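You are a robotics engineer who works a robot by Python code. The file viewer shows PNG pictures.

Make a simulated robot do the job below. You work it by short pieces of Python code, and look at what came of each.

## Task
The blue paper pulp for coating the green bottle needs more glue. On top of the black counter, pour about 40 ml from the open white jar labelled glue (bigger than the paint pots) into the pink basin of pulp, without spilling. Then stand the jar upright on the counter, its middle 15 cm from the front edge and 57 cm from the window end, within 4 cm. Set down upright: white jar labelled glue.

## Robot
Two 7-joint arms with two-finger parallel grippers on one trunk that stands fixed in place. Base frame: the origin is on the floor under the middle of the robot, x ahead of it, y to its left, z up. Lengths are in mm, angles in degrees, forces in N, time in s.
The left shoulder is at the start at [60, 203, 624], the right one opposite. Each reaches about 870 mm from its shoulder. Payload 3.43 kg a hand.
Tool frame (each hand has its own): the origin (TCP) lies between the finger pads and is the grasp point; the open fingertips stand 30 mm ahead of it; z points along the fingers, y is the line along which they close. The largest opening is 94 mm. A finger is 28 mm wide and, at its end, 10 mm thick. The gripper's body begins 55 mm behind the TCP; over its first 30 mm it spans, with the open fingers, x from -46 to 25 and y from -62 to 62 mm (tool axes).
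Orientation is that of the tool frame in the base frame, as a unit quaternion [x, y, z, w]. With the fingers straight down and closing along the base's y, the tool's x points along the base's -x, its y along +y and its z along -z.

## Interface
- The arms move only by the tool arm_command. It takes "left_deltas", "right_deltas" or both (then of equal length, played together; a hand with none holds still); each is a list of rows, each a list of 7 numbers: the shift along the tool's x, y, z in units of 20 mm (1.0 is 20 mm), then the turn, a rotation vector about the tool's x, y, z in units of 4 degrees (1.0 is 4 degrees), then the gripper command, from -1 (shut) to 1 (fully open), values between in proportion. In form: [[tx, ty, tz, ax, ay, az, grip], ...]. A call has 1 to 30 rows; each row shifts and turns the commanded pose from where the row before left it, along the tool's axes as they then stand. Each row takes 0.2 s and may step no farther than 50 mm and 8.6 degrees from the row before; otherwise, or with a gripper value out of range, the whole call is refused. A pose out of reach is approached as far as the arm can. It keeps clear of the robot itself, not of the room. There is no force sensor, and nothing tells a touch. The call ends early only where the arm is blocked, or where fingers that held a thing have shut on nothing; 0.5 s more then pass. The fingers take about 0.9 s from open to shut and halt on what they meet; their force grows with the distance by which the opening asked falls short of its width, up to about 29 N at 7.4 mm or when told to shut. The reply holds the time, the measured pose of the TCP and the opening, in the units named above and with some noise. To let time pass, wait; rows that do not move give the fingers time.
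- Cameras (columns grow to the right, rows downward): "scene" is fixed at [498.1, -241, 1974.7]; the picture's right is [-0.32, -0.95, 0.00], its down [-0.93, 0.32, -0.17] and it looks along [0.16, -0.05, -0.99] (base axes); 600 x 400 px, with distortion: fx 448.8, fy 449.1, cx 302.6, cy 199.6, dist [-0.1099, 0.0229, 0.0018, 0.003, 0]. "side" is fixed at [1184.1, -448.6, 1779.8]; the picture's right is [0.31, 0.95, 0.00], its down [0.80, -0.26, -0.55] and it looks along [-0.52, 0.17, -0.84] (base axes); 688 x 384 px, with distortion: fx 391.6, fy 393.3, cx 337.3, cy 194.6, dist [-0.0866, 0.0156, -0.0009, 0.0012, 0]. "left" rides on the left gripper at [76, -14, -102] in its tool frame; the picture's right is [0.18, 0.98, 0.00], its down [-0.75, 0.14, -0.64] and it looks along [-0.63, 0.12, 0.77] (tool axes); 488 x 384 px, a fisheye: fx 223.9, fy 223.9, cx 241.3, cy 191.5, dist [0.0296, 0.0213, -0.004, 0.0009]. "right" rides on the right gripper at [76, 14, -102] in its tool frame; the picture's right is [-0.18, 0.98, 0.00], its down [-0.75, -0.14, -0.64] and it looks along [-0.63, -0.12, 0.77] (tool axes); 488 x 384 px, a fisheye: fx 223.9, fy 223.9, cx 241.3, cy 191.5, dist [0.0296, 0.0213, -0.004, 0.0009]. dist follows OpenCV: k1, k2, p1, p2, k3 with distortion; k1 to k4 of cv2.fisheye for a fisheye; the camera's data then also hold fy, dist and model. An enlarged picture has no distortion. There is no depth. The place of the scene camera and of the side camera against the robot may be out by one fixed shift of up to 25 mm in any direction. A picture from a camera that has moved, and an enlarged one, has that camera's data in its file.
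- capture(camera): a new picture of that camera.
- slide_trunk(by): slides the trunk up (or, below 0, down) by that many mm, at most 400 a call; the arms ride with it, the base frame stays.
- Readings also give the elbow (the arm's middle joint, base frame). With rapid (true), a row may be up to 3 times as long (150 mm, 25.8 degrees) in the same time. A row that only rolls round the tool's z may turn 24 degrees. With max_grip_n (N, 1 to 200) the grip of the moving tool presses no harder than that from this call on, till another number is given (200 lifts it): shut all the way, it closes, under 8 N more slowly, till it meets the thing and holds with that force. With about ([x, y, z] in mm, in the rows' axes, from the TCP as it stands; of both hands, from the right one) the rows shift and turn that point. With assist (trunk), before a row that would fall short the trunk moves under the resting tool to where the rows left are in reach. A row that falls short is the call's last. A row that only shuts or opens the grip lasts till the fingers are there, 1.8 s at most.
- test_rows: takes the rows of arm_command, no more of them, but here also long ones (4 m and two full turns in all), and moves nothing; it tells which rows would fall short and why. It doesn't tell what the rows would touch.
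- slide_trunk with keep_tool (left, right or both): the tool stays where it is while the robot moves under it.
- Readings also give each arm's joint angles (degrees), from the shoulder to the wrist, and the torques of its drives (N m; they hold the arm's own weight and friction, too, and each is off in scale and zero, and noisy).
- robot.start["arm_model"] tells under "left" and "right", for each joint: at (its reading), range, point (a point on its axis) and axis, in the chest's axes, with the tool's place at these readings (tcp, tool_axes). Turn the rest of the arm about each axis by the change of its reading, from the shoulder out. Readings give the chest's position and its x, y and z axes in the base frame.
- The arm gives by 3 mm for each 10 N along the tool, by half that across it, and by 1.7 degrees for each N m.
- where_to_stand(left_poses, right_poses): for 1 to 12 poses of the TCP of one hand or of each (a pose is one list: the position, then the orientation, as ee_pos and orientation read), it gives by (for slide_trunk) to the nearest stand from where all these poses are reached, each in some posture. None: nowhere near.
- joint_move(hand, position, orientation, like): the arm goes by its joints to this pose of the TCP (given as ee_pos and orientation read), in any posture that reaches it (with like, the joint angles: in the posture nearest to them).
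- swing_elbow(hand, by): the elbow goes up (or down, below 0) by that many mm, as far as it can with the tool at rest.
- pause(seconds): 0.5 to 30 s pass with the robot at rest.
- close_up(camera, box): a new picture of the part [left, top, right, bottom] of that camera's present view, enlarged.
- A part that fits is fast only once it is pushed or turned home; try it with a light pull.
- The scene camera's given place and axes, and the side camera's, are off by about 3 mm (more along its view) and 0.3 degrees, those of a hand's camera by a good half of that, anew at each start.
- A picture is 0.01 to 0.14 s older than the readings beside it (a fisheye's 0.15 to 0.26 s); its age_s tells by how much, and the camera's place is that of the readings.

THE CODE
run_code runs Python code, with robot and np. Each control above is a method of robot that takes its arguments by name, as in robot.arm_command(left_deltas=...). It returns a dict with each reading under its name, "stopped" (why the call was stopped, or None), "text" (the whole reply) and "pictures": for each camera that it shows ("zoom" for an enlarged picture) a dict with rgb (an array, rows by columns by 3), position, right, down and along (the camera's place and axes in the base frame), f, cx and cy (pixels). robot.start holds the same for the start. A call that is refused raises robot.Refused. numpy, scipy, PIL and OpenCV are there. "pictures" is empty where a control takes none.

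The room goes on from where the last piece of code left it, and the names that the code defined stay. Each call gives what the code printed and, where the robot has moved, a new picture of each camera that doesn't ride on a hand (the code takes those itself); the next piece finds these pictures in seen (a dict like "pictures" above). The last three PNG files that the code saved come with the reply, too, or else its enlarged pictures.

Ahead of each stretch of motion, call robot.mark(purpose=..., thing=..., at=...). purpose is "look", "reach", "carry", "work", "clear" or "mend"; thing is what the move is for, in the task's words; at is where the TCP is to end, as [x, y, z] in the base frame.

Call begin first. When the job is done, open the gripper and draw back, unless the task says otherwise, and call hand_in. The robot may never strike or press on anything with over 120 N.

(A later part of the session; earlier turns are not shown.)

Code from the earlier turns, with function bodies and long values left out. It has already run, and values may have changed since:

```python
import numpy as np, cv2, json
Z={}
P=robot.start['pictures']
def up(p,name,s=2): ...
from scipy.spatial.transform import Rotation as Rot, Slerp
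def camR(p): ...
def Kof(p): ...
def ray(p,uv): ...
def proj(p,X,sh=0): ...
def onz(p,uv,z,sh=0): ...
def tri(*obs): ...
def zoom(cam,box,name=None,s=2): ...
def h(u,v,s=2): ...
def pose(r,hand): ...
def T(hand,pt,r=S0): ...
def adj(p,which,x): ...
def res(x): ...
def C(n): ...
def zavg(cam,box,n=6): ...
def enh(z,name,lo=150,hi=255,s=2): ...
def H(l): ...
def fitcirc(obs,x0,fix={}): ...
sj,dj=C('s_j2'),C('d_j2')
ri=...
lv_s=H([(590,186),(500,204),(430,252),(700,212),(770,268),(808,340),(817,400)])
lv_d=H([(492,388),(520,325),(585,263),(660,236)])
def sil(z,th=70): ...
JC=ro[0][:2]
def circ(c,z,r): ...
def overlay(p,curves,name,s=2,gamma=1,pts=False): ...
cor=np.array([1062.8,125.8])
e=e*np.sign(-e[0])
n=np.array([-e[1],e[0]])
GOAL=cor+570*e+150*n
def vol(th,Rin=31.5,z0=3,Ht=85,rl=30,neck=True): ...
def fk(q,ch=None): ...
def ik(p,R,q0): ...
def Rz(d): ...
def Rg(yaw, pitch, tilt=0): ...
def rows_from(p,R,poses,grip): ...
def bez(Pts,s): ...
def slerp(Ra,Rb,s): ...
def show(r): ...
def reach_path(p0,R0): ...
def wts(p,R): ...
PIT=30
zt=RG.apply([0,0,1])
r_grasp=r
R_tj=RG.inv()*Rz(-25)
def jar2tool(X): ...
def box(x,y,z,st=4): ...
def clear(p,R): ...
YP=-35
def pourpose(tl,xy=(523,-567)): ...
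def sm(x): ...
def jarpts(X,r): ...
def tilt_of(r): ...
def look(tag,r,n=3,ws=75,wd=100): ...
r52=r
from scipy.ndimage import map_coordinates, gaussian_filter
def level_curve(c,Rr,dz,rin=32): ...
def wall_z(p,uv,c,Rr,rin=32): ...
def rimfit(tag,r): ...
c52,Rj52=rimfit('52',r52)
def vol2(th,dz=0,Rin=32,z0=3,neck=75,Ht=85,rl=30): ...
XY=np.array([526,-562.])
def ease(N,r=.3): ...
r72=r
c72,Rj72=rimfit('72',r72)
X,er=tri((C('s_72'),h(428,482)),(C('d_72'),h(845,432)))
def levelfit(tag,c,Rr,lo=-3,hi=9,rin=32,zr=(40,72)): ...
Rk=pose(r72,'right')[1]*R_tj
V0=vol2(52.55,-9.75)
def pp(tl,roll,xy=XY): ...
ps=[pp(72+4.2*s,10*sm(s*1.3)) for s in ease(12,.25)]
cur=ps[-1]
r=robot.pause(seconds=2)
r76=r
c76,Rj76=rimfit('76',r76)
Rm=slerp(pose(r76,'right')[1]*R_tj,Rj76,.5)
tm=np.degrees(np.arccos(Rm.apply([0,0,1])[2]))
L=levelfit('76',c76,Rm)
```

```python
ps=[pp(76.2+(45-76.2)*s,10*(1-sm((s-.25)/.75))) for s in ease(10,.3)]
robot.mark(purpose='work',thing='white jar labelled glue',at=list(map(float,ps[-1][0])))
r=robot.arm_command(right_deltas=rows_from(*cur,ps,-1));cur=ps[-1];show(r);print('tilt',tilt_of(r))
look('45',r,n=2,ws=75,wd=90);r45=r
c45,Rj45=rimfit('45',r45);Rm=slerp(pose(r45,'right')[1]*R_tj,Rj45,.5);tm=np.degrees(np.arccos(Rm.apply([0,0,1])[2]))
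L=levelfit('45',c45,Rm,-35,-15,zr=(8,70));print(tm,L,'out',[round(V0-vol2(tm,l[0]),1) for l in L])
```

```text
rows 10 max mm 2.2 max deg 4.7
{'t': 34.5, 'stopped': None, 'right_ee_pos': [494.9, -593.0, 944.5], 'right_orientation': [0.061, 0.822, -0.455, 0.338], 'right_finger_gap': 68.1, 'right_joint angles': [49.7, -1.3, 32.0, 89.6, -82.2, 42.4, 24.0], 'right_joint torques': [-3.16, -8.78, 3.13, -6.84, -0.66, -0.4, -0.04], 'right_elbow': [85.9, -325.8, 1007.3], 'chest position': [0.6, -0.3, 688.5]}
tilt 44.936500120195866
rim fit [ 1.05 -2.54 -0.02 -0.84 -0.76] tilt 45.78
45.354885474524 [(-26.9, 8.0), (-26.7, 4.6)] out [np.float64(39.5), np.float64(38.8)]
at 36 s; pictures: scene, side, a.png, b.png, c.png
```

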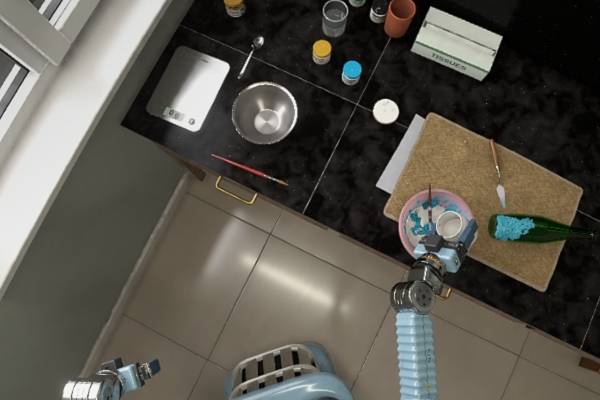

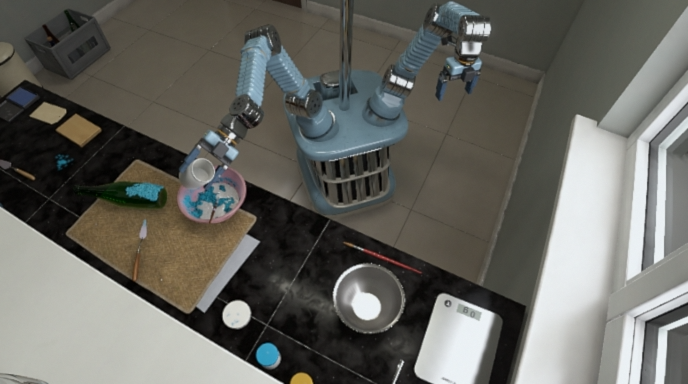

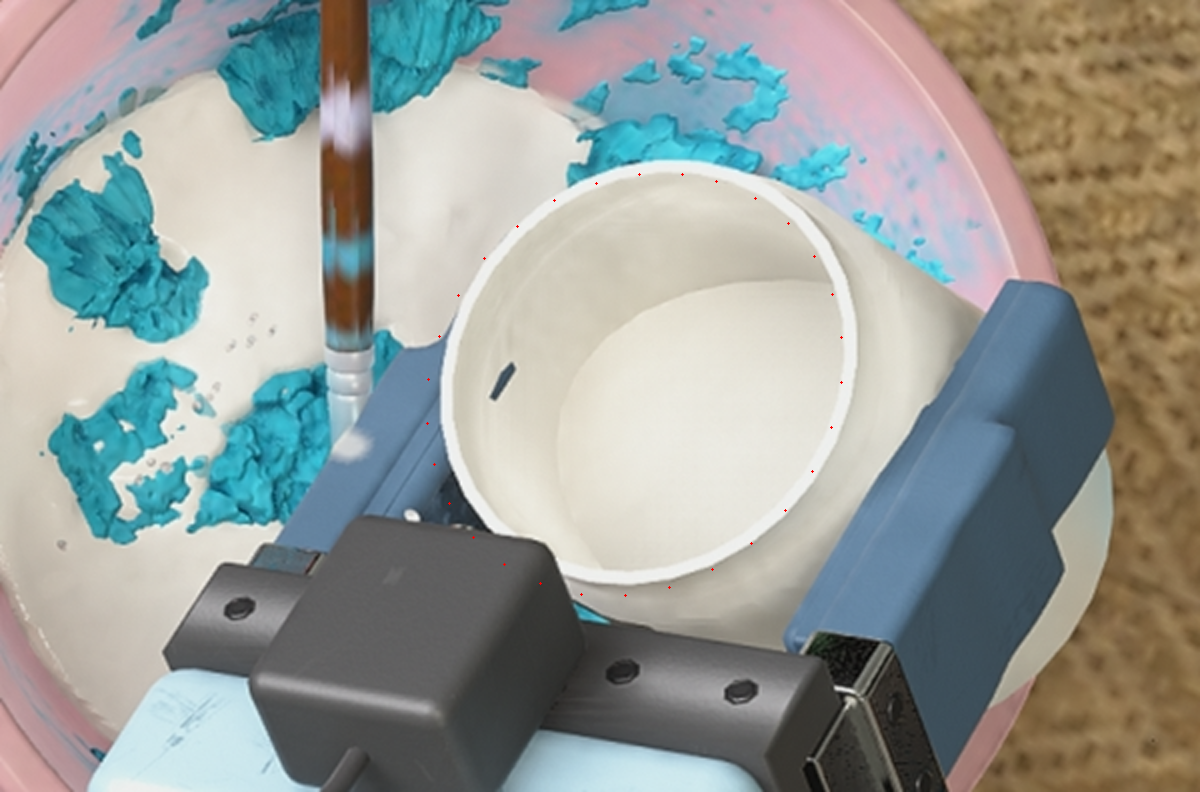

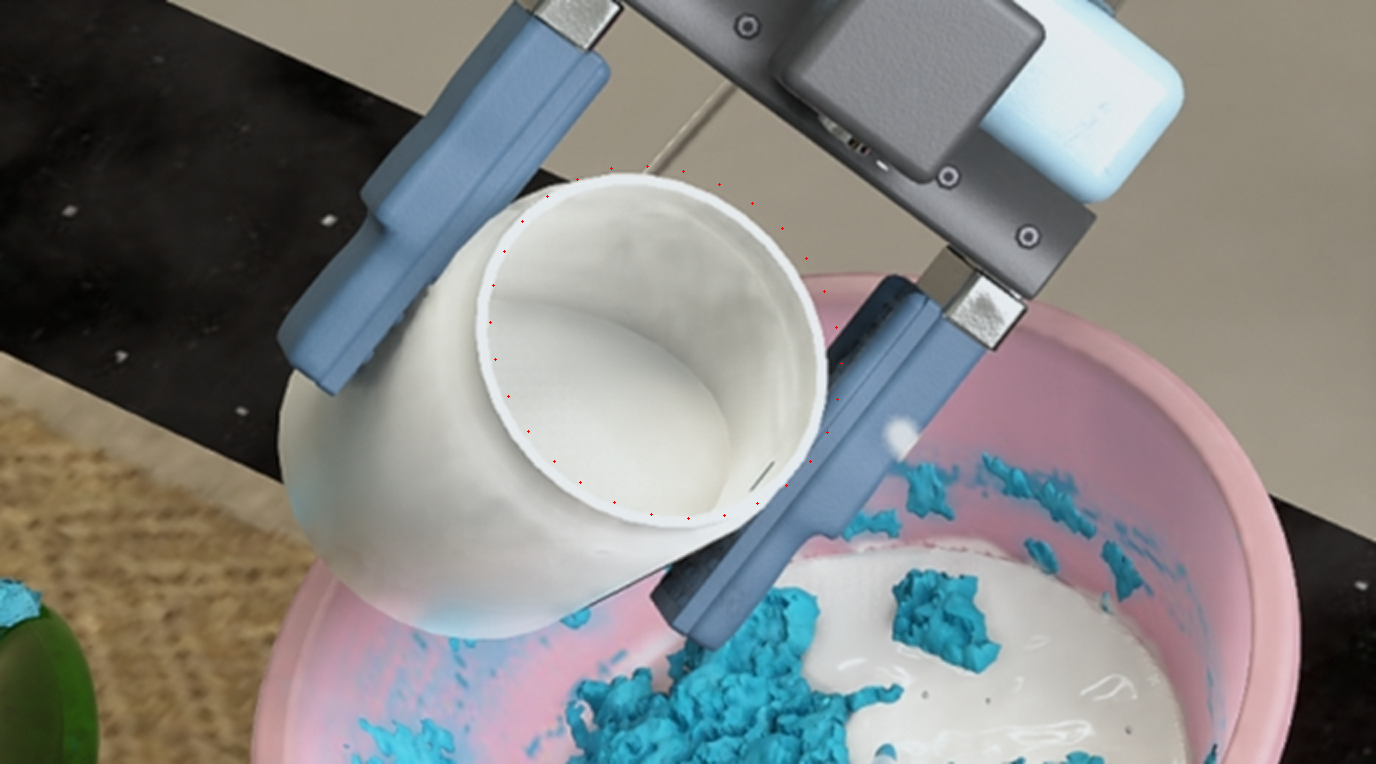

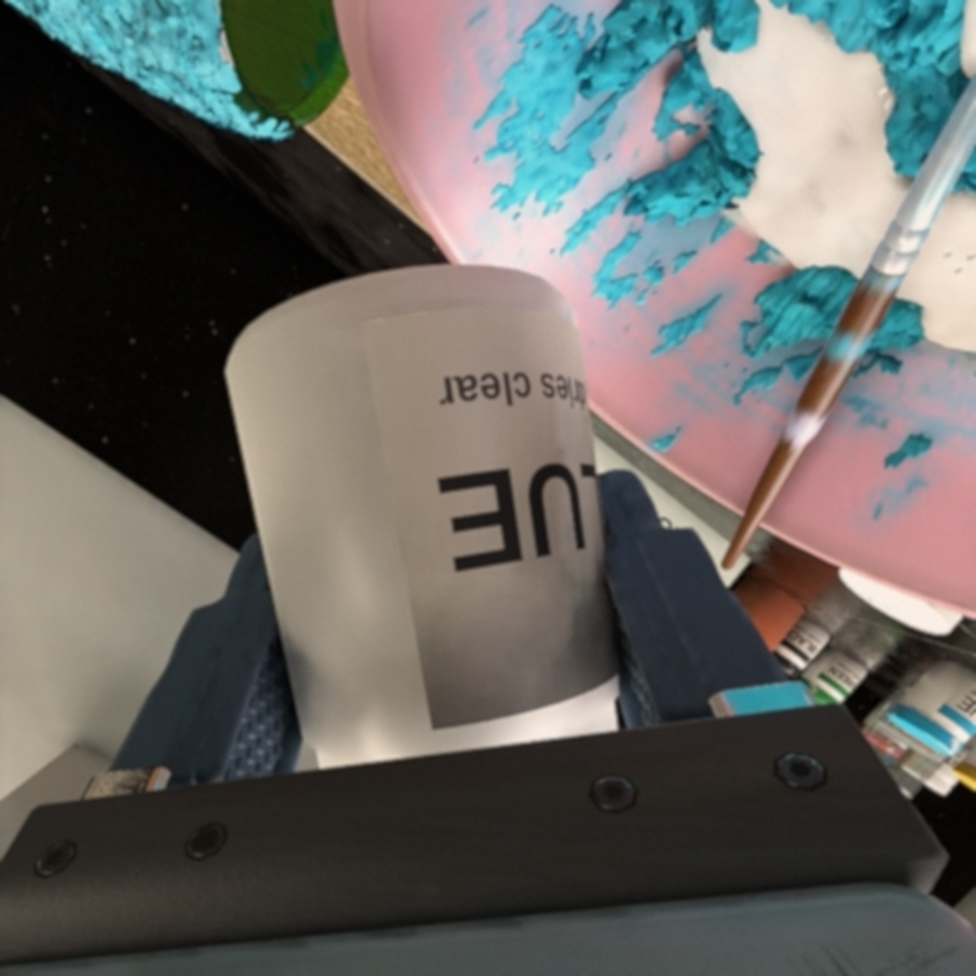

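```python
pgr,Rgr=pose(r_grasp,'right')
PS=pgr+np.r_[GOAL-JC,-0.7]
back=[];N=27
for i,s in enumerate(ease(N,.38)):
    p=bez([cur[0],cur[0]+[25,25,40],[660,-450,965],PS+[-5,0,65],PS],s)
    back.append((p,Rg(YP+(-25-YP)*sm(s*1.1),PIT,45*(1-sm((i+1)/13)))))
print([min(clear(*b).values()) for b in back]);print(np.array([b[0] for b in back[-8:]]))
rows=rows_from(*cur,back,-1);t=robot.test_rows(right_deltas=rows)['text'];print(t)
if t.startswith('every') and min(min(clear(*b).values()) for b in back)>18:
    robot.mark(purpose='carry',thing='white jar labelled glue',at=list(map(float,PS)))
    r=robot.arm_command(right_deltas=rows);cur=back[-1];show(r);print(PS,'tilt',tilt_of(r))
    look('set',r,n=2);cs_,Rs_=rimfit('set',r);print(cs_)
    print('at grasp',rimfit('g',r_grasp)[0],'before',rimfit('j2',r_grasp)[0])
```

```text
[39, 41, 45, 48, 49, 49, 46, 38, 33, 36, 35, 33, 43, 61, 82, 97, 106, 116, 125, 132, 137, 140, 141, 141, 140, 139, 139]
[[ 743.76 -395.52  899.12]
 [ 751.24 -390.55  889.79]
 [ 756.45 -387.25  881.05]
 [ 759.77 -385.3   873.29]
 [ 761.64 -384.33  866.84]
 [ 762.55 -383.95  862.01]
 [ 762.91 -383.86  859.01]
 [ 762.99 -383.85  858.  ]]
rows 27 max mm 25.0 max deg 5.2
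every row is in reach
{'t': 41.7, 'stopped': None, 'right_ee_pos': [763.0, -382.6, 857.0], 'right_orientation': [0.19, 0.844, -0.11, 0.489], 'right_finger_gap': 68.1, 'right_joint angles': [16.9, 36.7, 32.4, 57.9, -81.4, 46.9, 51.5], 'right_joint torques': [-5.32, -13.18, 4.17, -4.77, -0.37, -0.6, -0.04], 'right_elbow': [287.2, -336.7, 914.7], 'chest position': [1.1, -0.1, 688.7]}
[ 762.99 -383.85  858.  ] tilt 0.17300274946330862
rim fit [ 1.29 -0.01 -0.2  -2.77 -1.39] tilt 3.17
[ 768.02 -382.03  884.25]
rim fit [ 0.15  0.13 -1.64 -1.75 -1.53] tilt 2.19
rim fit [ 0.69 -0.36 -1.46 -0.77 -0.46] tilt 0.75
at grasp [ 772.74 -424.55  884.49] before [ 773.29 -425.04  884.67]
at 42 s; pictures: scene, side, a.png, b.png, c.png
```

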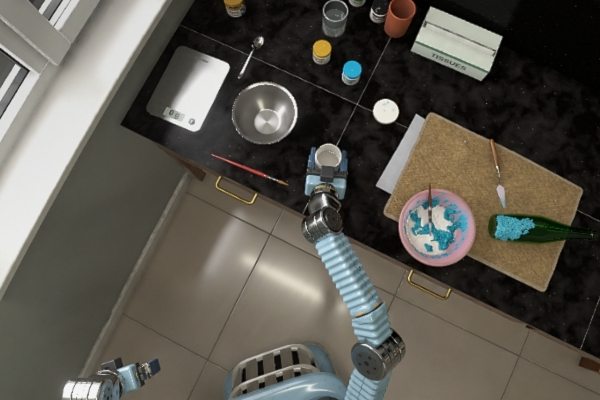

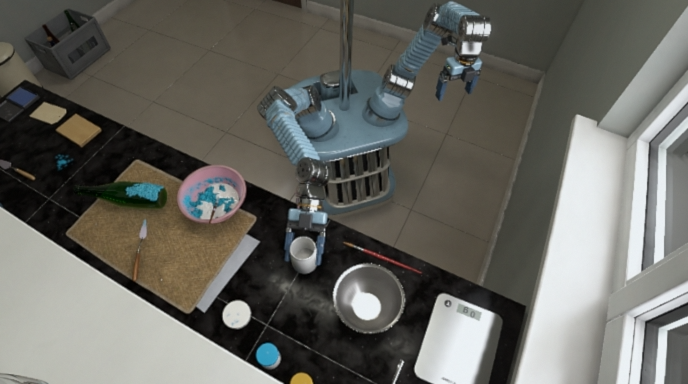

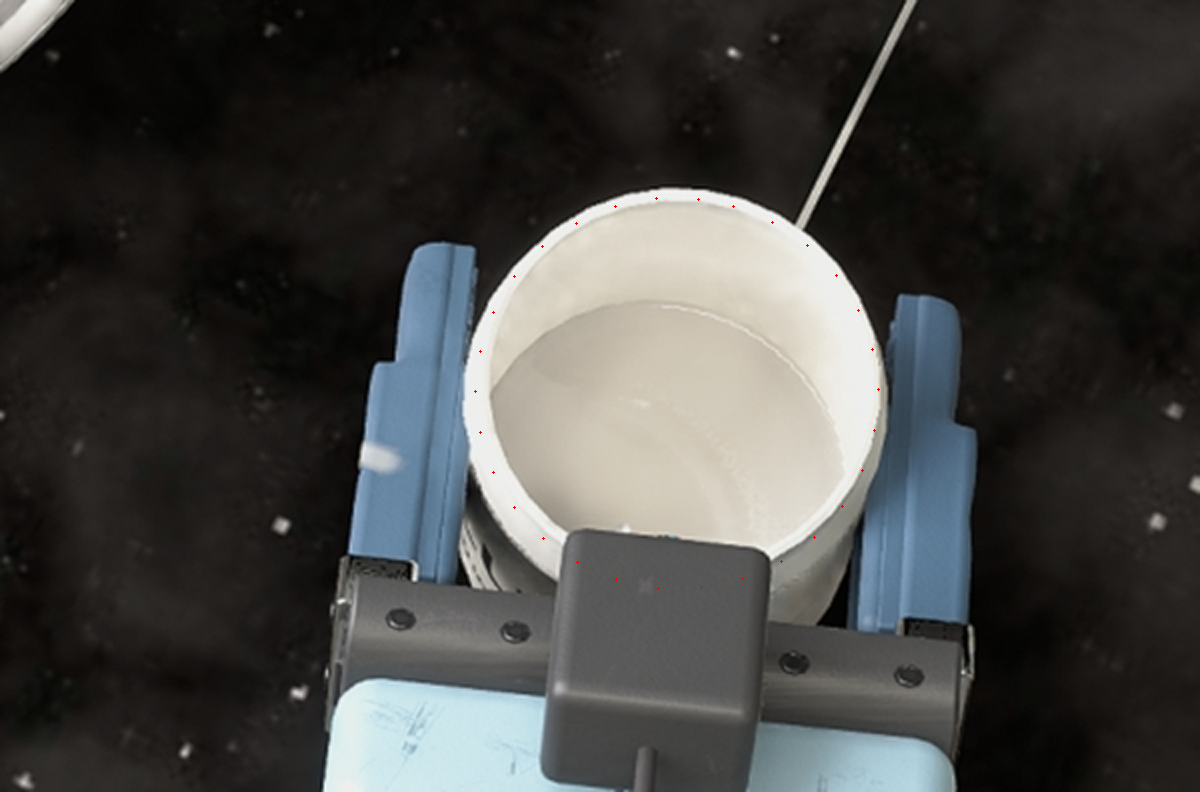

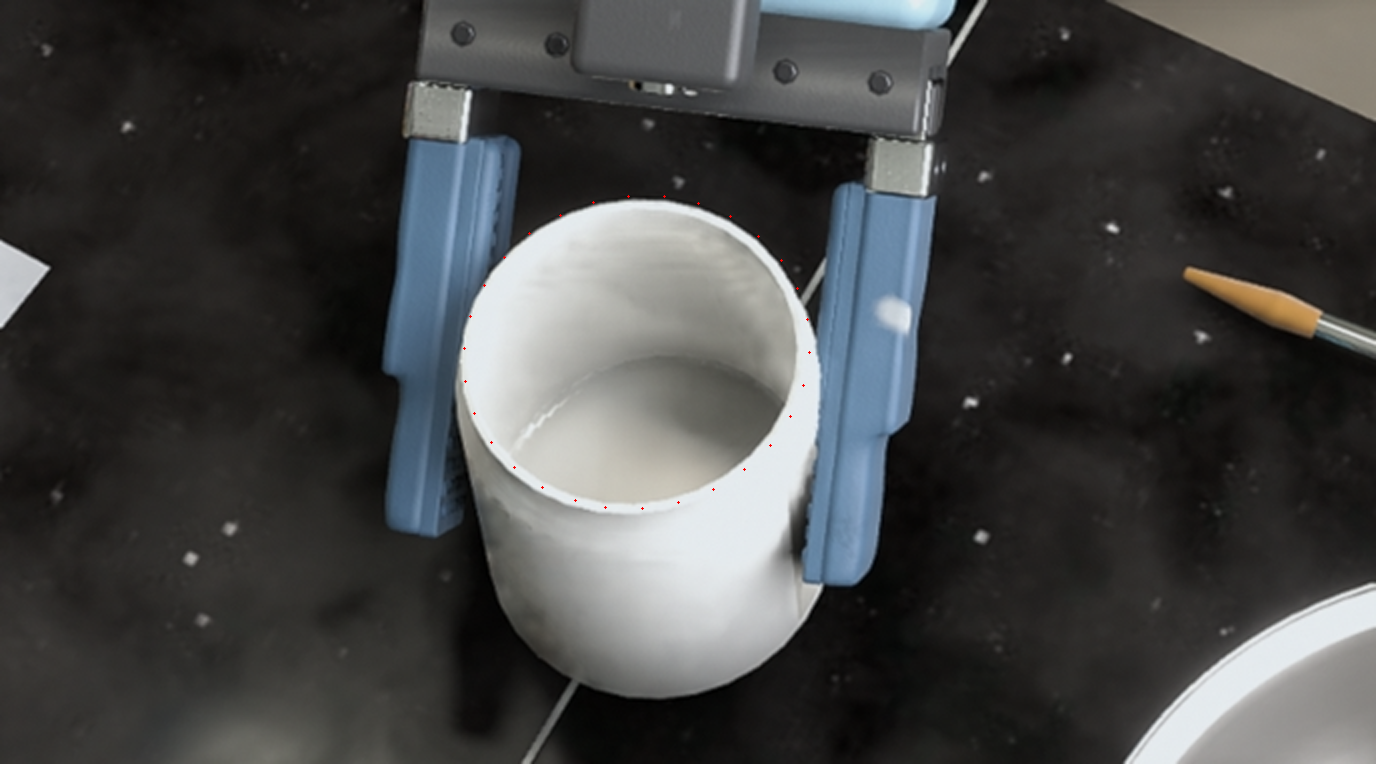

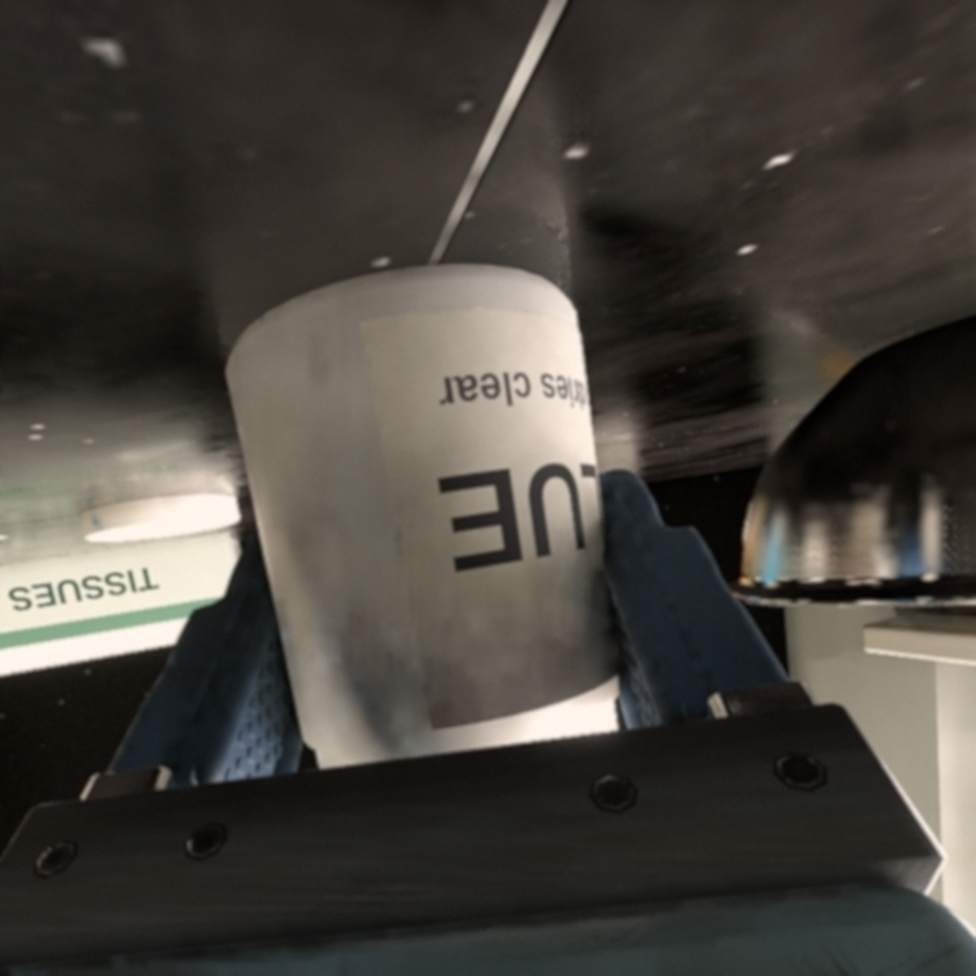

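```python
PB=PS-150*zt
robot.mark(purpose='clear',thing='white jar labelled glue',at=list(map(float,PB)))
ps=[cur]+[(PS+(PB-PS)*s,cur[1]) for s in ease(9,.45)]
rows=rows_from(*cur,ps,1);rows[0]=[0,0,0,0,0,0,1]
r=robot.arm_command(right_deltas=rows);show(r)
Z['s_f']=zavg('scene',[297,139,360,181],3);Z['d_f']=zavg('side',[263,232,345,278],3)
enh(Z['s_f'],'a.png',100);enh(Z['d_f'],'b.png',60)
up(zoom('scene',[290,120,530,280]),'c.png')
```

```text
rows 10 max mm 24.6 max deg 0.0
{'t': 44.3, 'stopped': None, 'right_ee_pos': [644.8, -327.8, 930.7], 'right_orientation': [0.19, 0.845, -0.11, 0.488], 'right_finger_gap': 93.8, 'right_joint angles': [18.8, 14.7, 36.5, 81.6, -76.0, 52.1, 59.1], 'right_joint torques': [-4.36, -9.62, 4.68, -5.99, -0.45, -0.57, -0.04], 'right_elbow': [176.9, -328.0, 986.5], 'chest position': [0.8, -0.0, 688.6]}
at 44 s; pictures: scene, side, a.png, b.png, c.png
```

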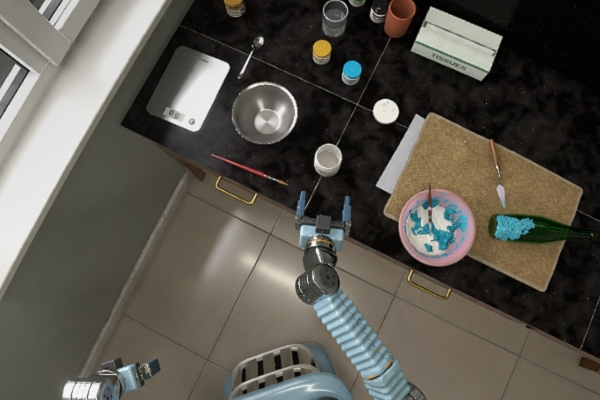

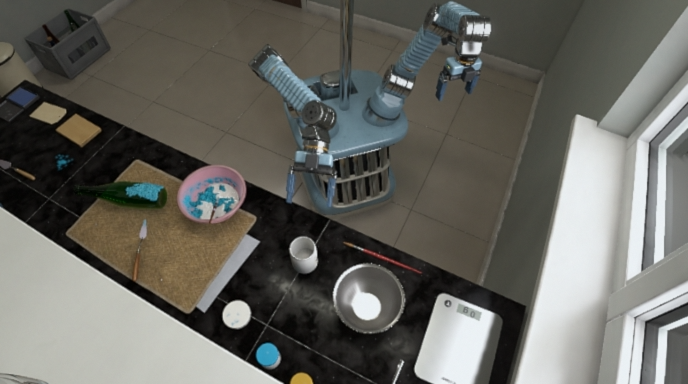

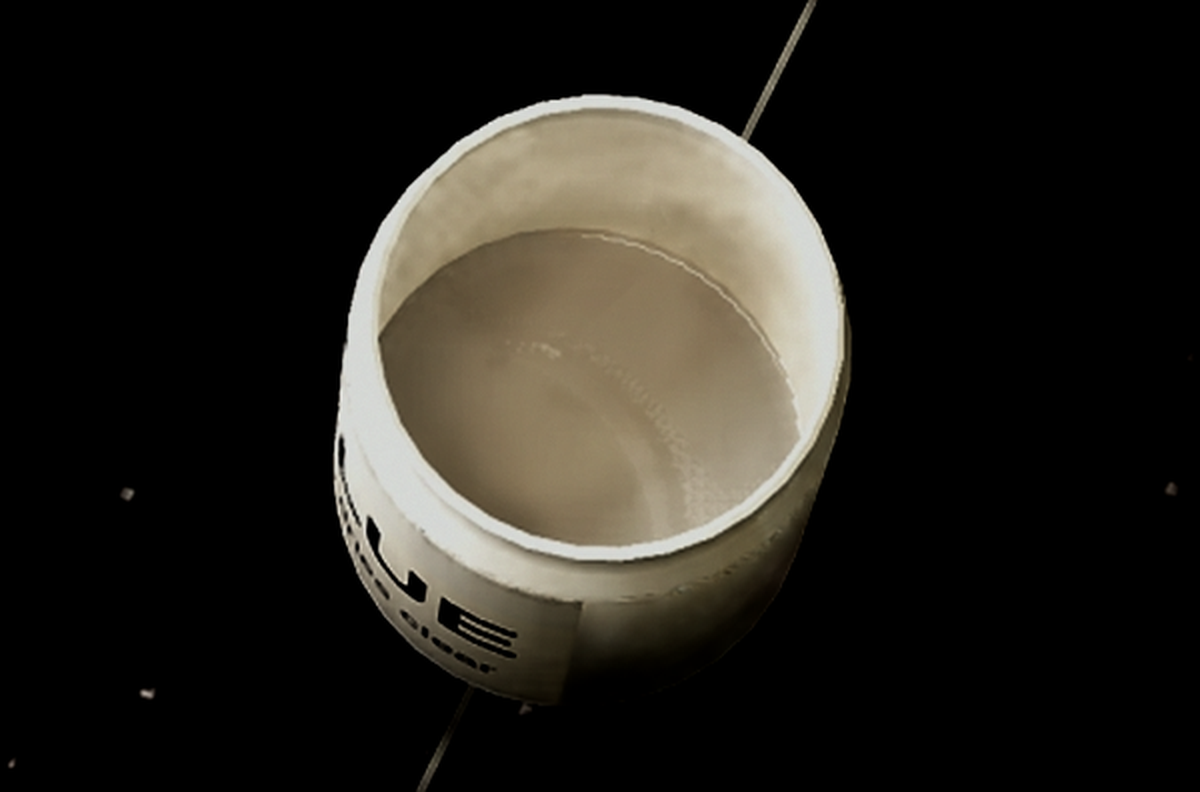

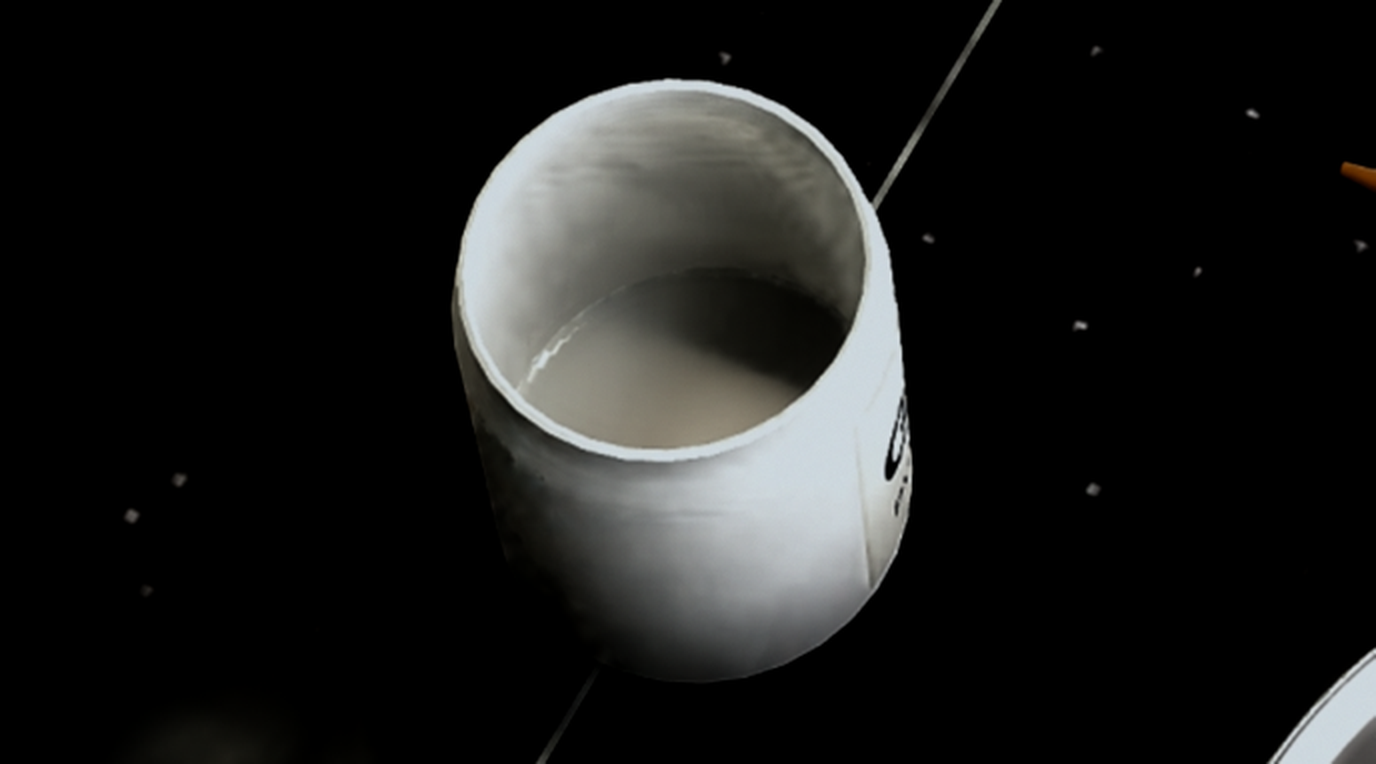

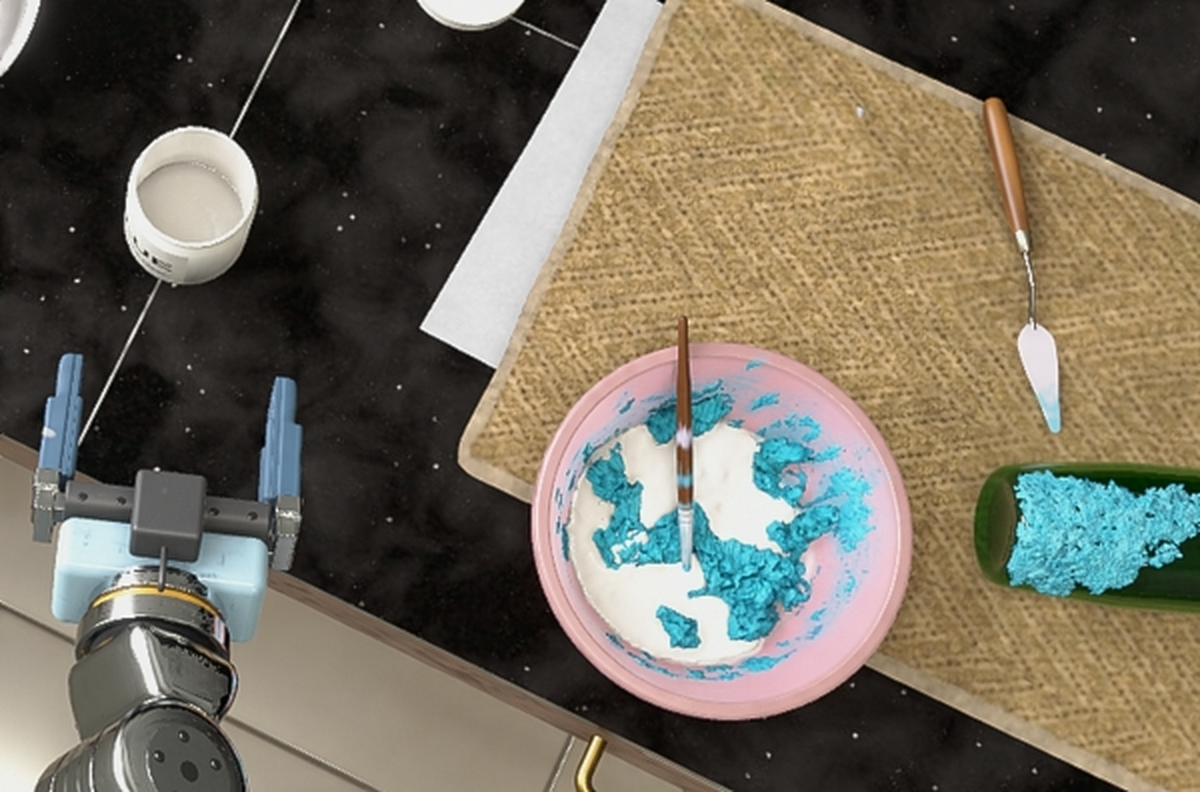

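```python
sf,df=C('s_f'),C('d_f')
rf=fitcirc([(sf,H([(600,108),(378,320),(605,548),(838,330)])),(df,H([(680,91),(865,260),(660,449)]))],[767,-384,884,30])
print(rf,'from window end',(rf[0][:2]-cor)@e,'from front',(rf[0][:2]-cor)@n)
lf=fitcirc([(sf,H([(565,228),(470,248),(400,305),(680,258),(760,330),(797,415)])),(df,H([(518,388),(560,325),(620,286),(715,267),(800,287)]))],[767,-384,820,31.5],{0:rf[0][0],1:rf[0][1],3:31.6})
print(lf,'drop',832.85-lf[0][2],'ml',np.pi*31.8**2*(832.85-lf[0][2])/1000)
now=robot.capture(camera='scene')['pictures']['scene']
up(np.hstack([P['scene']['rgb'][115:175,435:495],now['rgb'][115:175,435:495]]),'a.png',8)
up(zoom('scene',[435,122,495,162]),'b.png',1)
up(zoom('side',[60,150,330,320]),'c.png')
```

```text
(array([ 767.43, -383.61,  884.29,   30.25]), 0.28) from window end 569.5127770701839 from front 149.66246017916492
(array([ 767.43, -383.61,  818.14,   31.6 ]), 0.85) drop 14.707411293125688 ml 46.724036046662334
at 44 s; pictures: a.png, b.png, c.png
```

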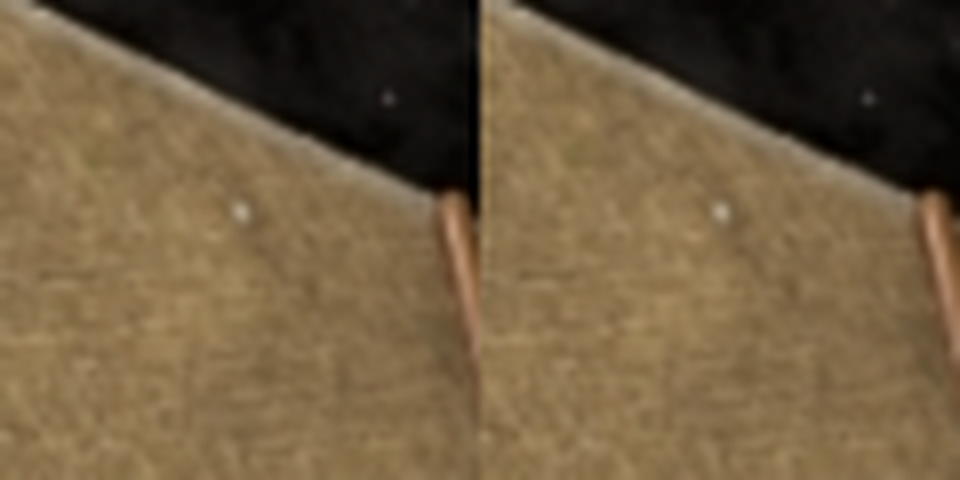

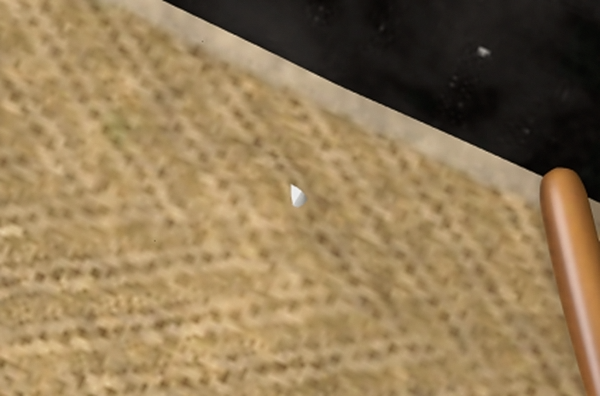

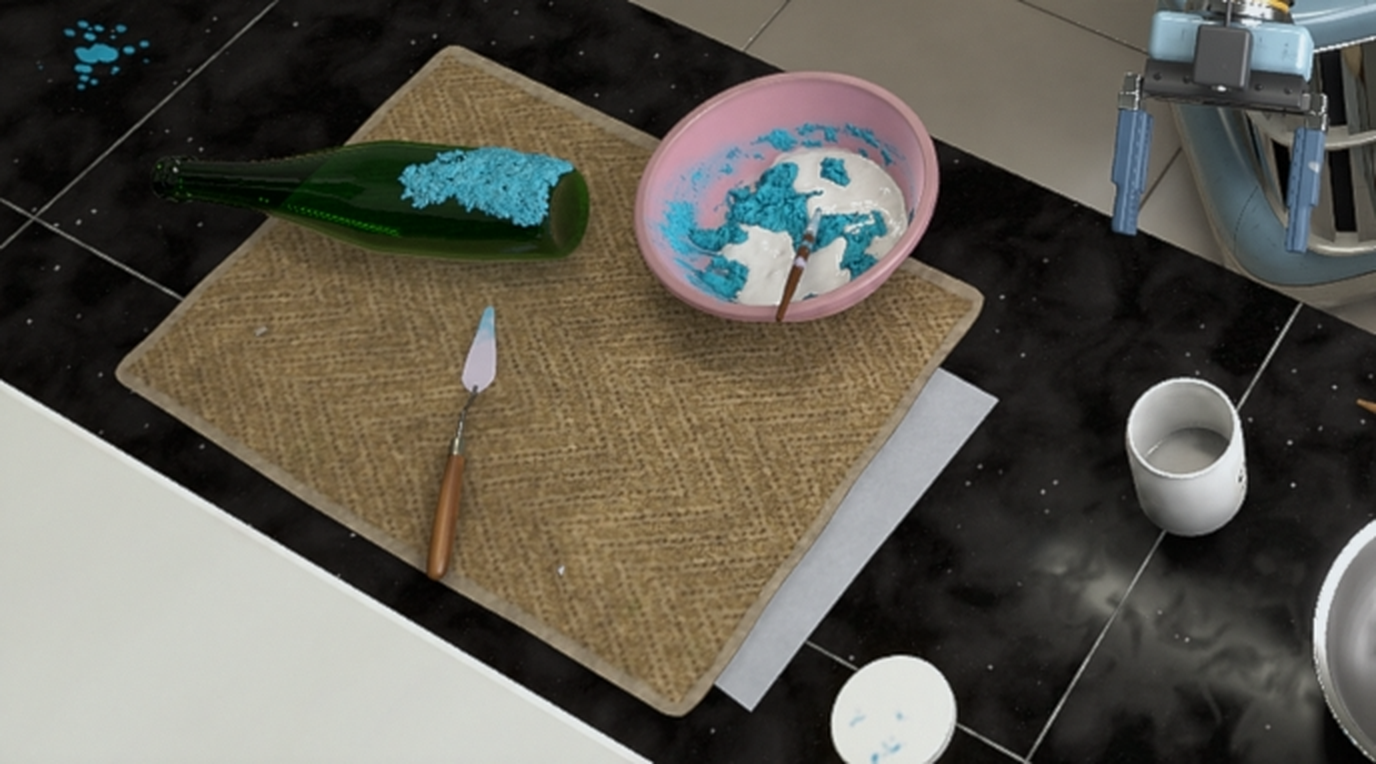

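```python
I=Rot.identity();cf=np.r_[rf[0][:3]];c0=np.r_[ri[0][:3]]
print(wall_z(sf,H([(565,228),(470,248),(400,305),(680,258),(760,330),(797,415)]),cf,I,31.6)[1],wall_z(df,H([(518,388),(560,325),(620,286),(715,267),(800,287)]),cf,I,31.6)[1])
print(wall_z(sj,lv_s,c0,I,31.6)[1],wall_z(dj,lv_d,c0,I,31.6)[1])
def prof(p,c,rin=31.8):
    d=(c-p['position'])[:2];a0=np.arctan2(d[1],d[0]);aa=a0+np.radians(np.linspace(-30,30,120));zs=np.arange(10,45,.1)
    g=p['avg'].mean(2)
    return zs,np.array([map_coordinates(g,proj(p,np.c_[c[0]+rin*np.cos(aa),c[1]+rin*np.sin(aa),np.full(120,c[2]-85+z)])[:,::-1].T,order=1).mean() for z in zs])
for k in('s_','d_'):
    o=[]
    for tg,c in(('j2',c0),('f',cf)):
        zs,v=prof(C(k+tg),c);o.append(zs[np.argmax(np.gradient(gaussian_filter(v,3)))])
    print(k,o,'ml',np.pi*31.8**2*(o[0]-o[1])/1000)
```

```text
[21.21 25.51 28.24 17.55 14.9  13.03] [14.98 17.56 17.99 19.08 20.84]
[33.78 34.44 34.75 33.85 33.76 31.93 28.54] [32.85 33.27 33.62 33.06]
s_ [np.float64(28.699999999999932), np.float64(12.69999999999999)] ml 50.83046648025809
d_ [np.float64(32.19999999999992), np.float64(18.79999999999997)] ml 42.57051567721614
at 44 s; pictures: none, as the robot has not moved
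```

```python
print('level free',fitcirc([(sf,H([(565,228),(470,248),(400,305),(680,258),(760,330),(797,415)])),(df,H([(518,388),(560,325),(620,286),(715,267),(800,287)]))],[767,-384,820,31.5]))
fake=dict(r);fake['right_ee_pos']=list(PS);print(rimfit('f',fake)[0])
cs=[circ(cf,884.4,31.9)[::2],circ(cf,803,33.8)[::2],circ(cf,820,31.6)[::2],circ(cf,870,34)[::2]]
overlay(sf,cs,'a.png');overlay(df,cs,'b.png')
up(zoom('right',[170,40,310,160]),'c.png')
```

```text
level free (array([ 768.02, -382.41,  818.06,   31.98]), 0.19)
rim fit [ 0.99  0.66 -1.1  -0.22 -0.25] tilt 0.36
[ 767.79 -382.63  884.33]
at 44 s; pictures: a.png, b.png, c.png
```

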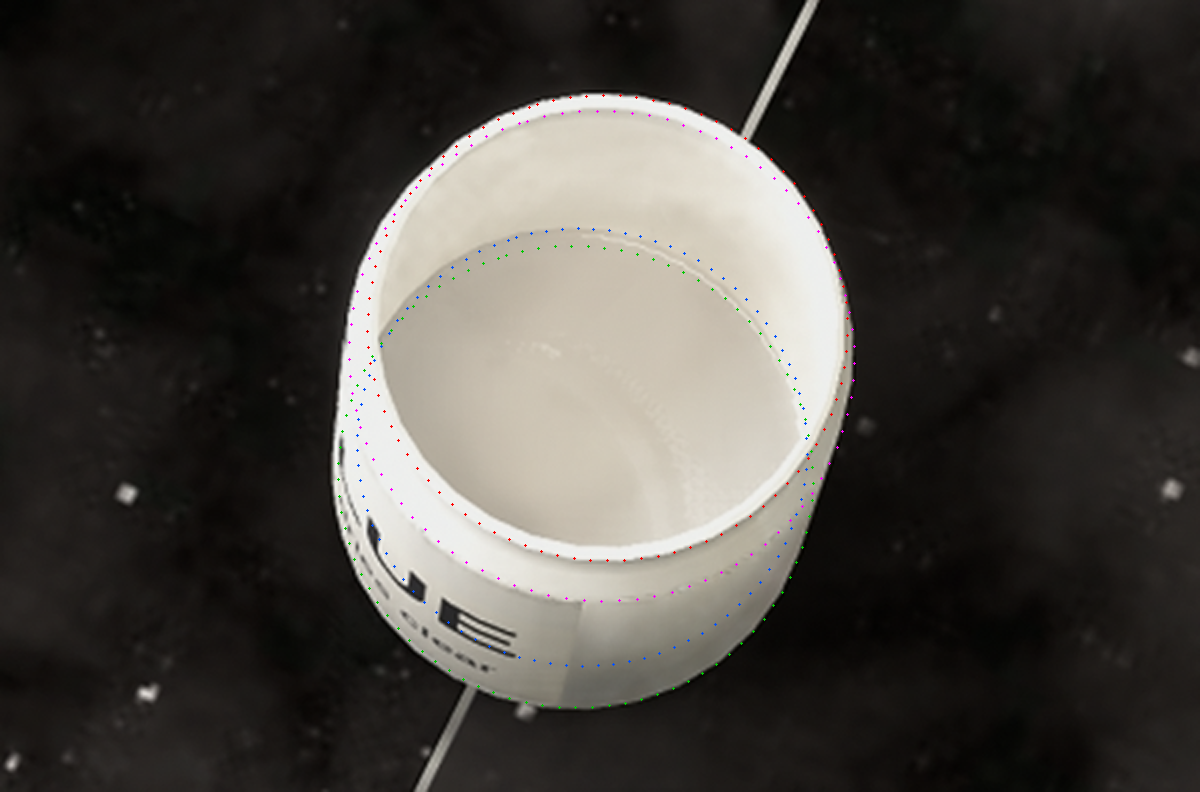

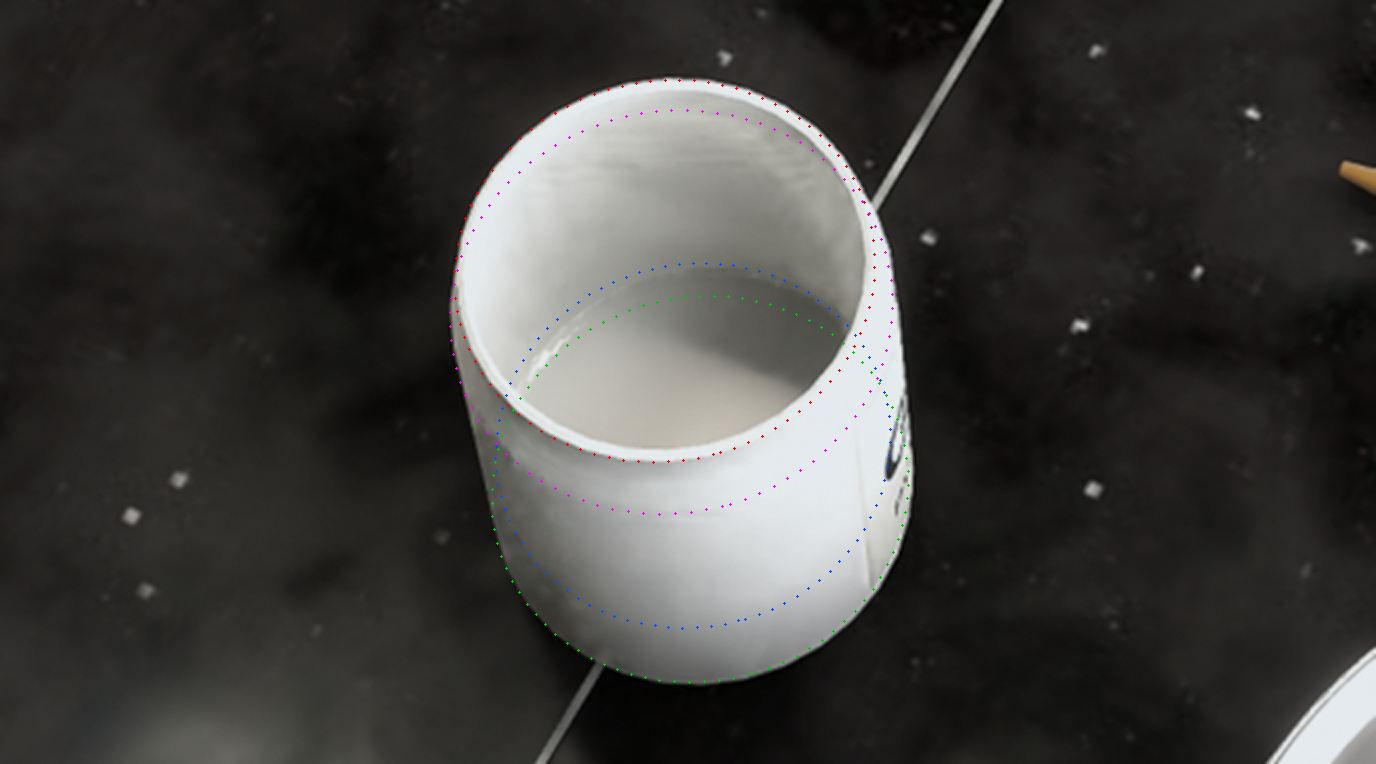

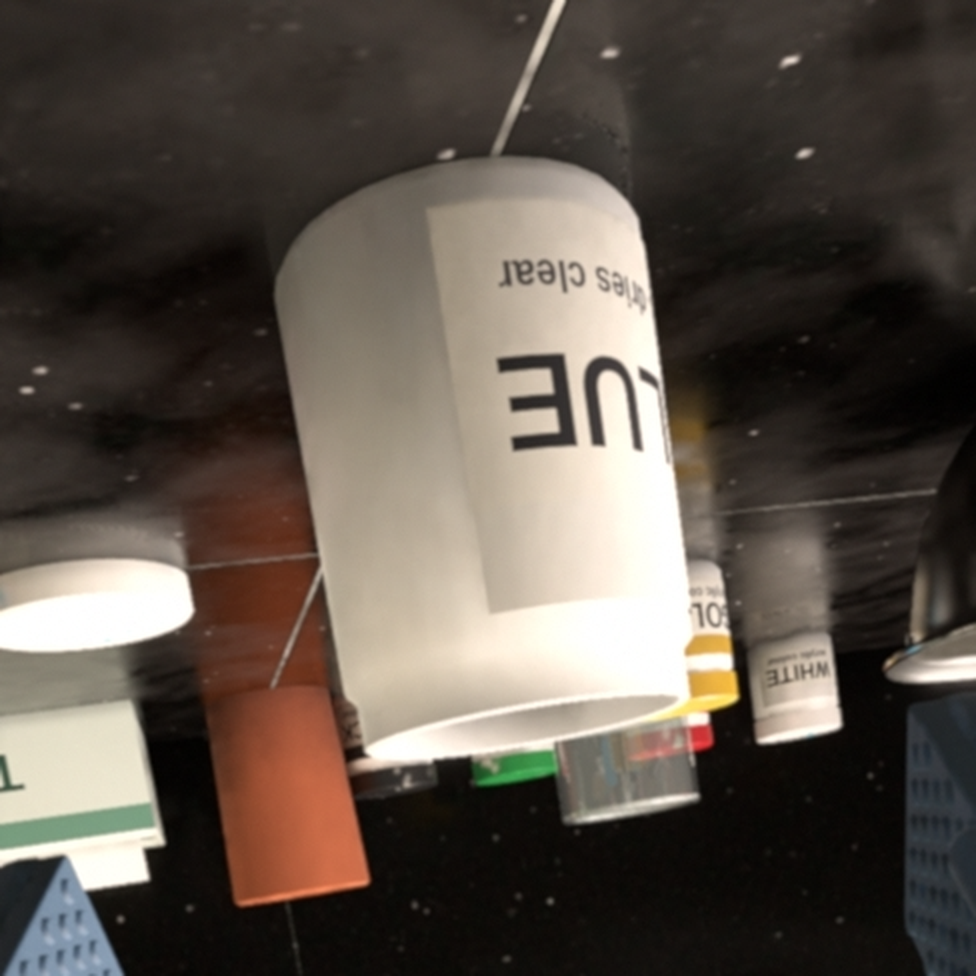

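```python
cf=np.array([767.79,-382.63,884.33]);c0=np.array([773.29,-425.04,884.67])
for k in('s_','d_'):
    o=[]
    for tg,c in(('j2',c0),('f',cf)):
        zs,v=prof(C(k+tg),c,32);o.append(zs[np.argmax(np.gradient(gaussian_filter(v,3)))])
    print(k,o,'ml',np.pi*32**2*(o[0]-o[1])/1000)
print((cf[:2]-cor)@e,(cf[:2]-cor)@n)
```

```text
s_ [np.float64(28.799999999999933), np.float64(19.29999999999997)] ml 30.561413334121394
d_ [np.float64(32.59999999999992), np.float64(16.299999999999976)] ml 52.43695129959779
568.5631380247424 149.22440510673036
at 44 s; pictures: none, as the robot has not moved
```

Request:
hand_in()

```text
Handed in.
```

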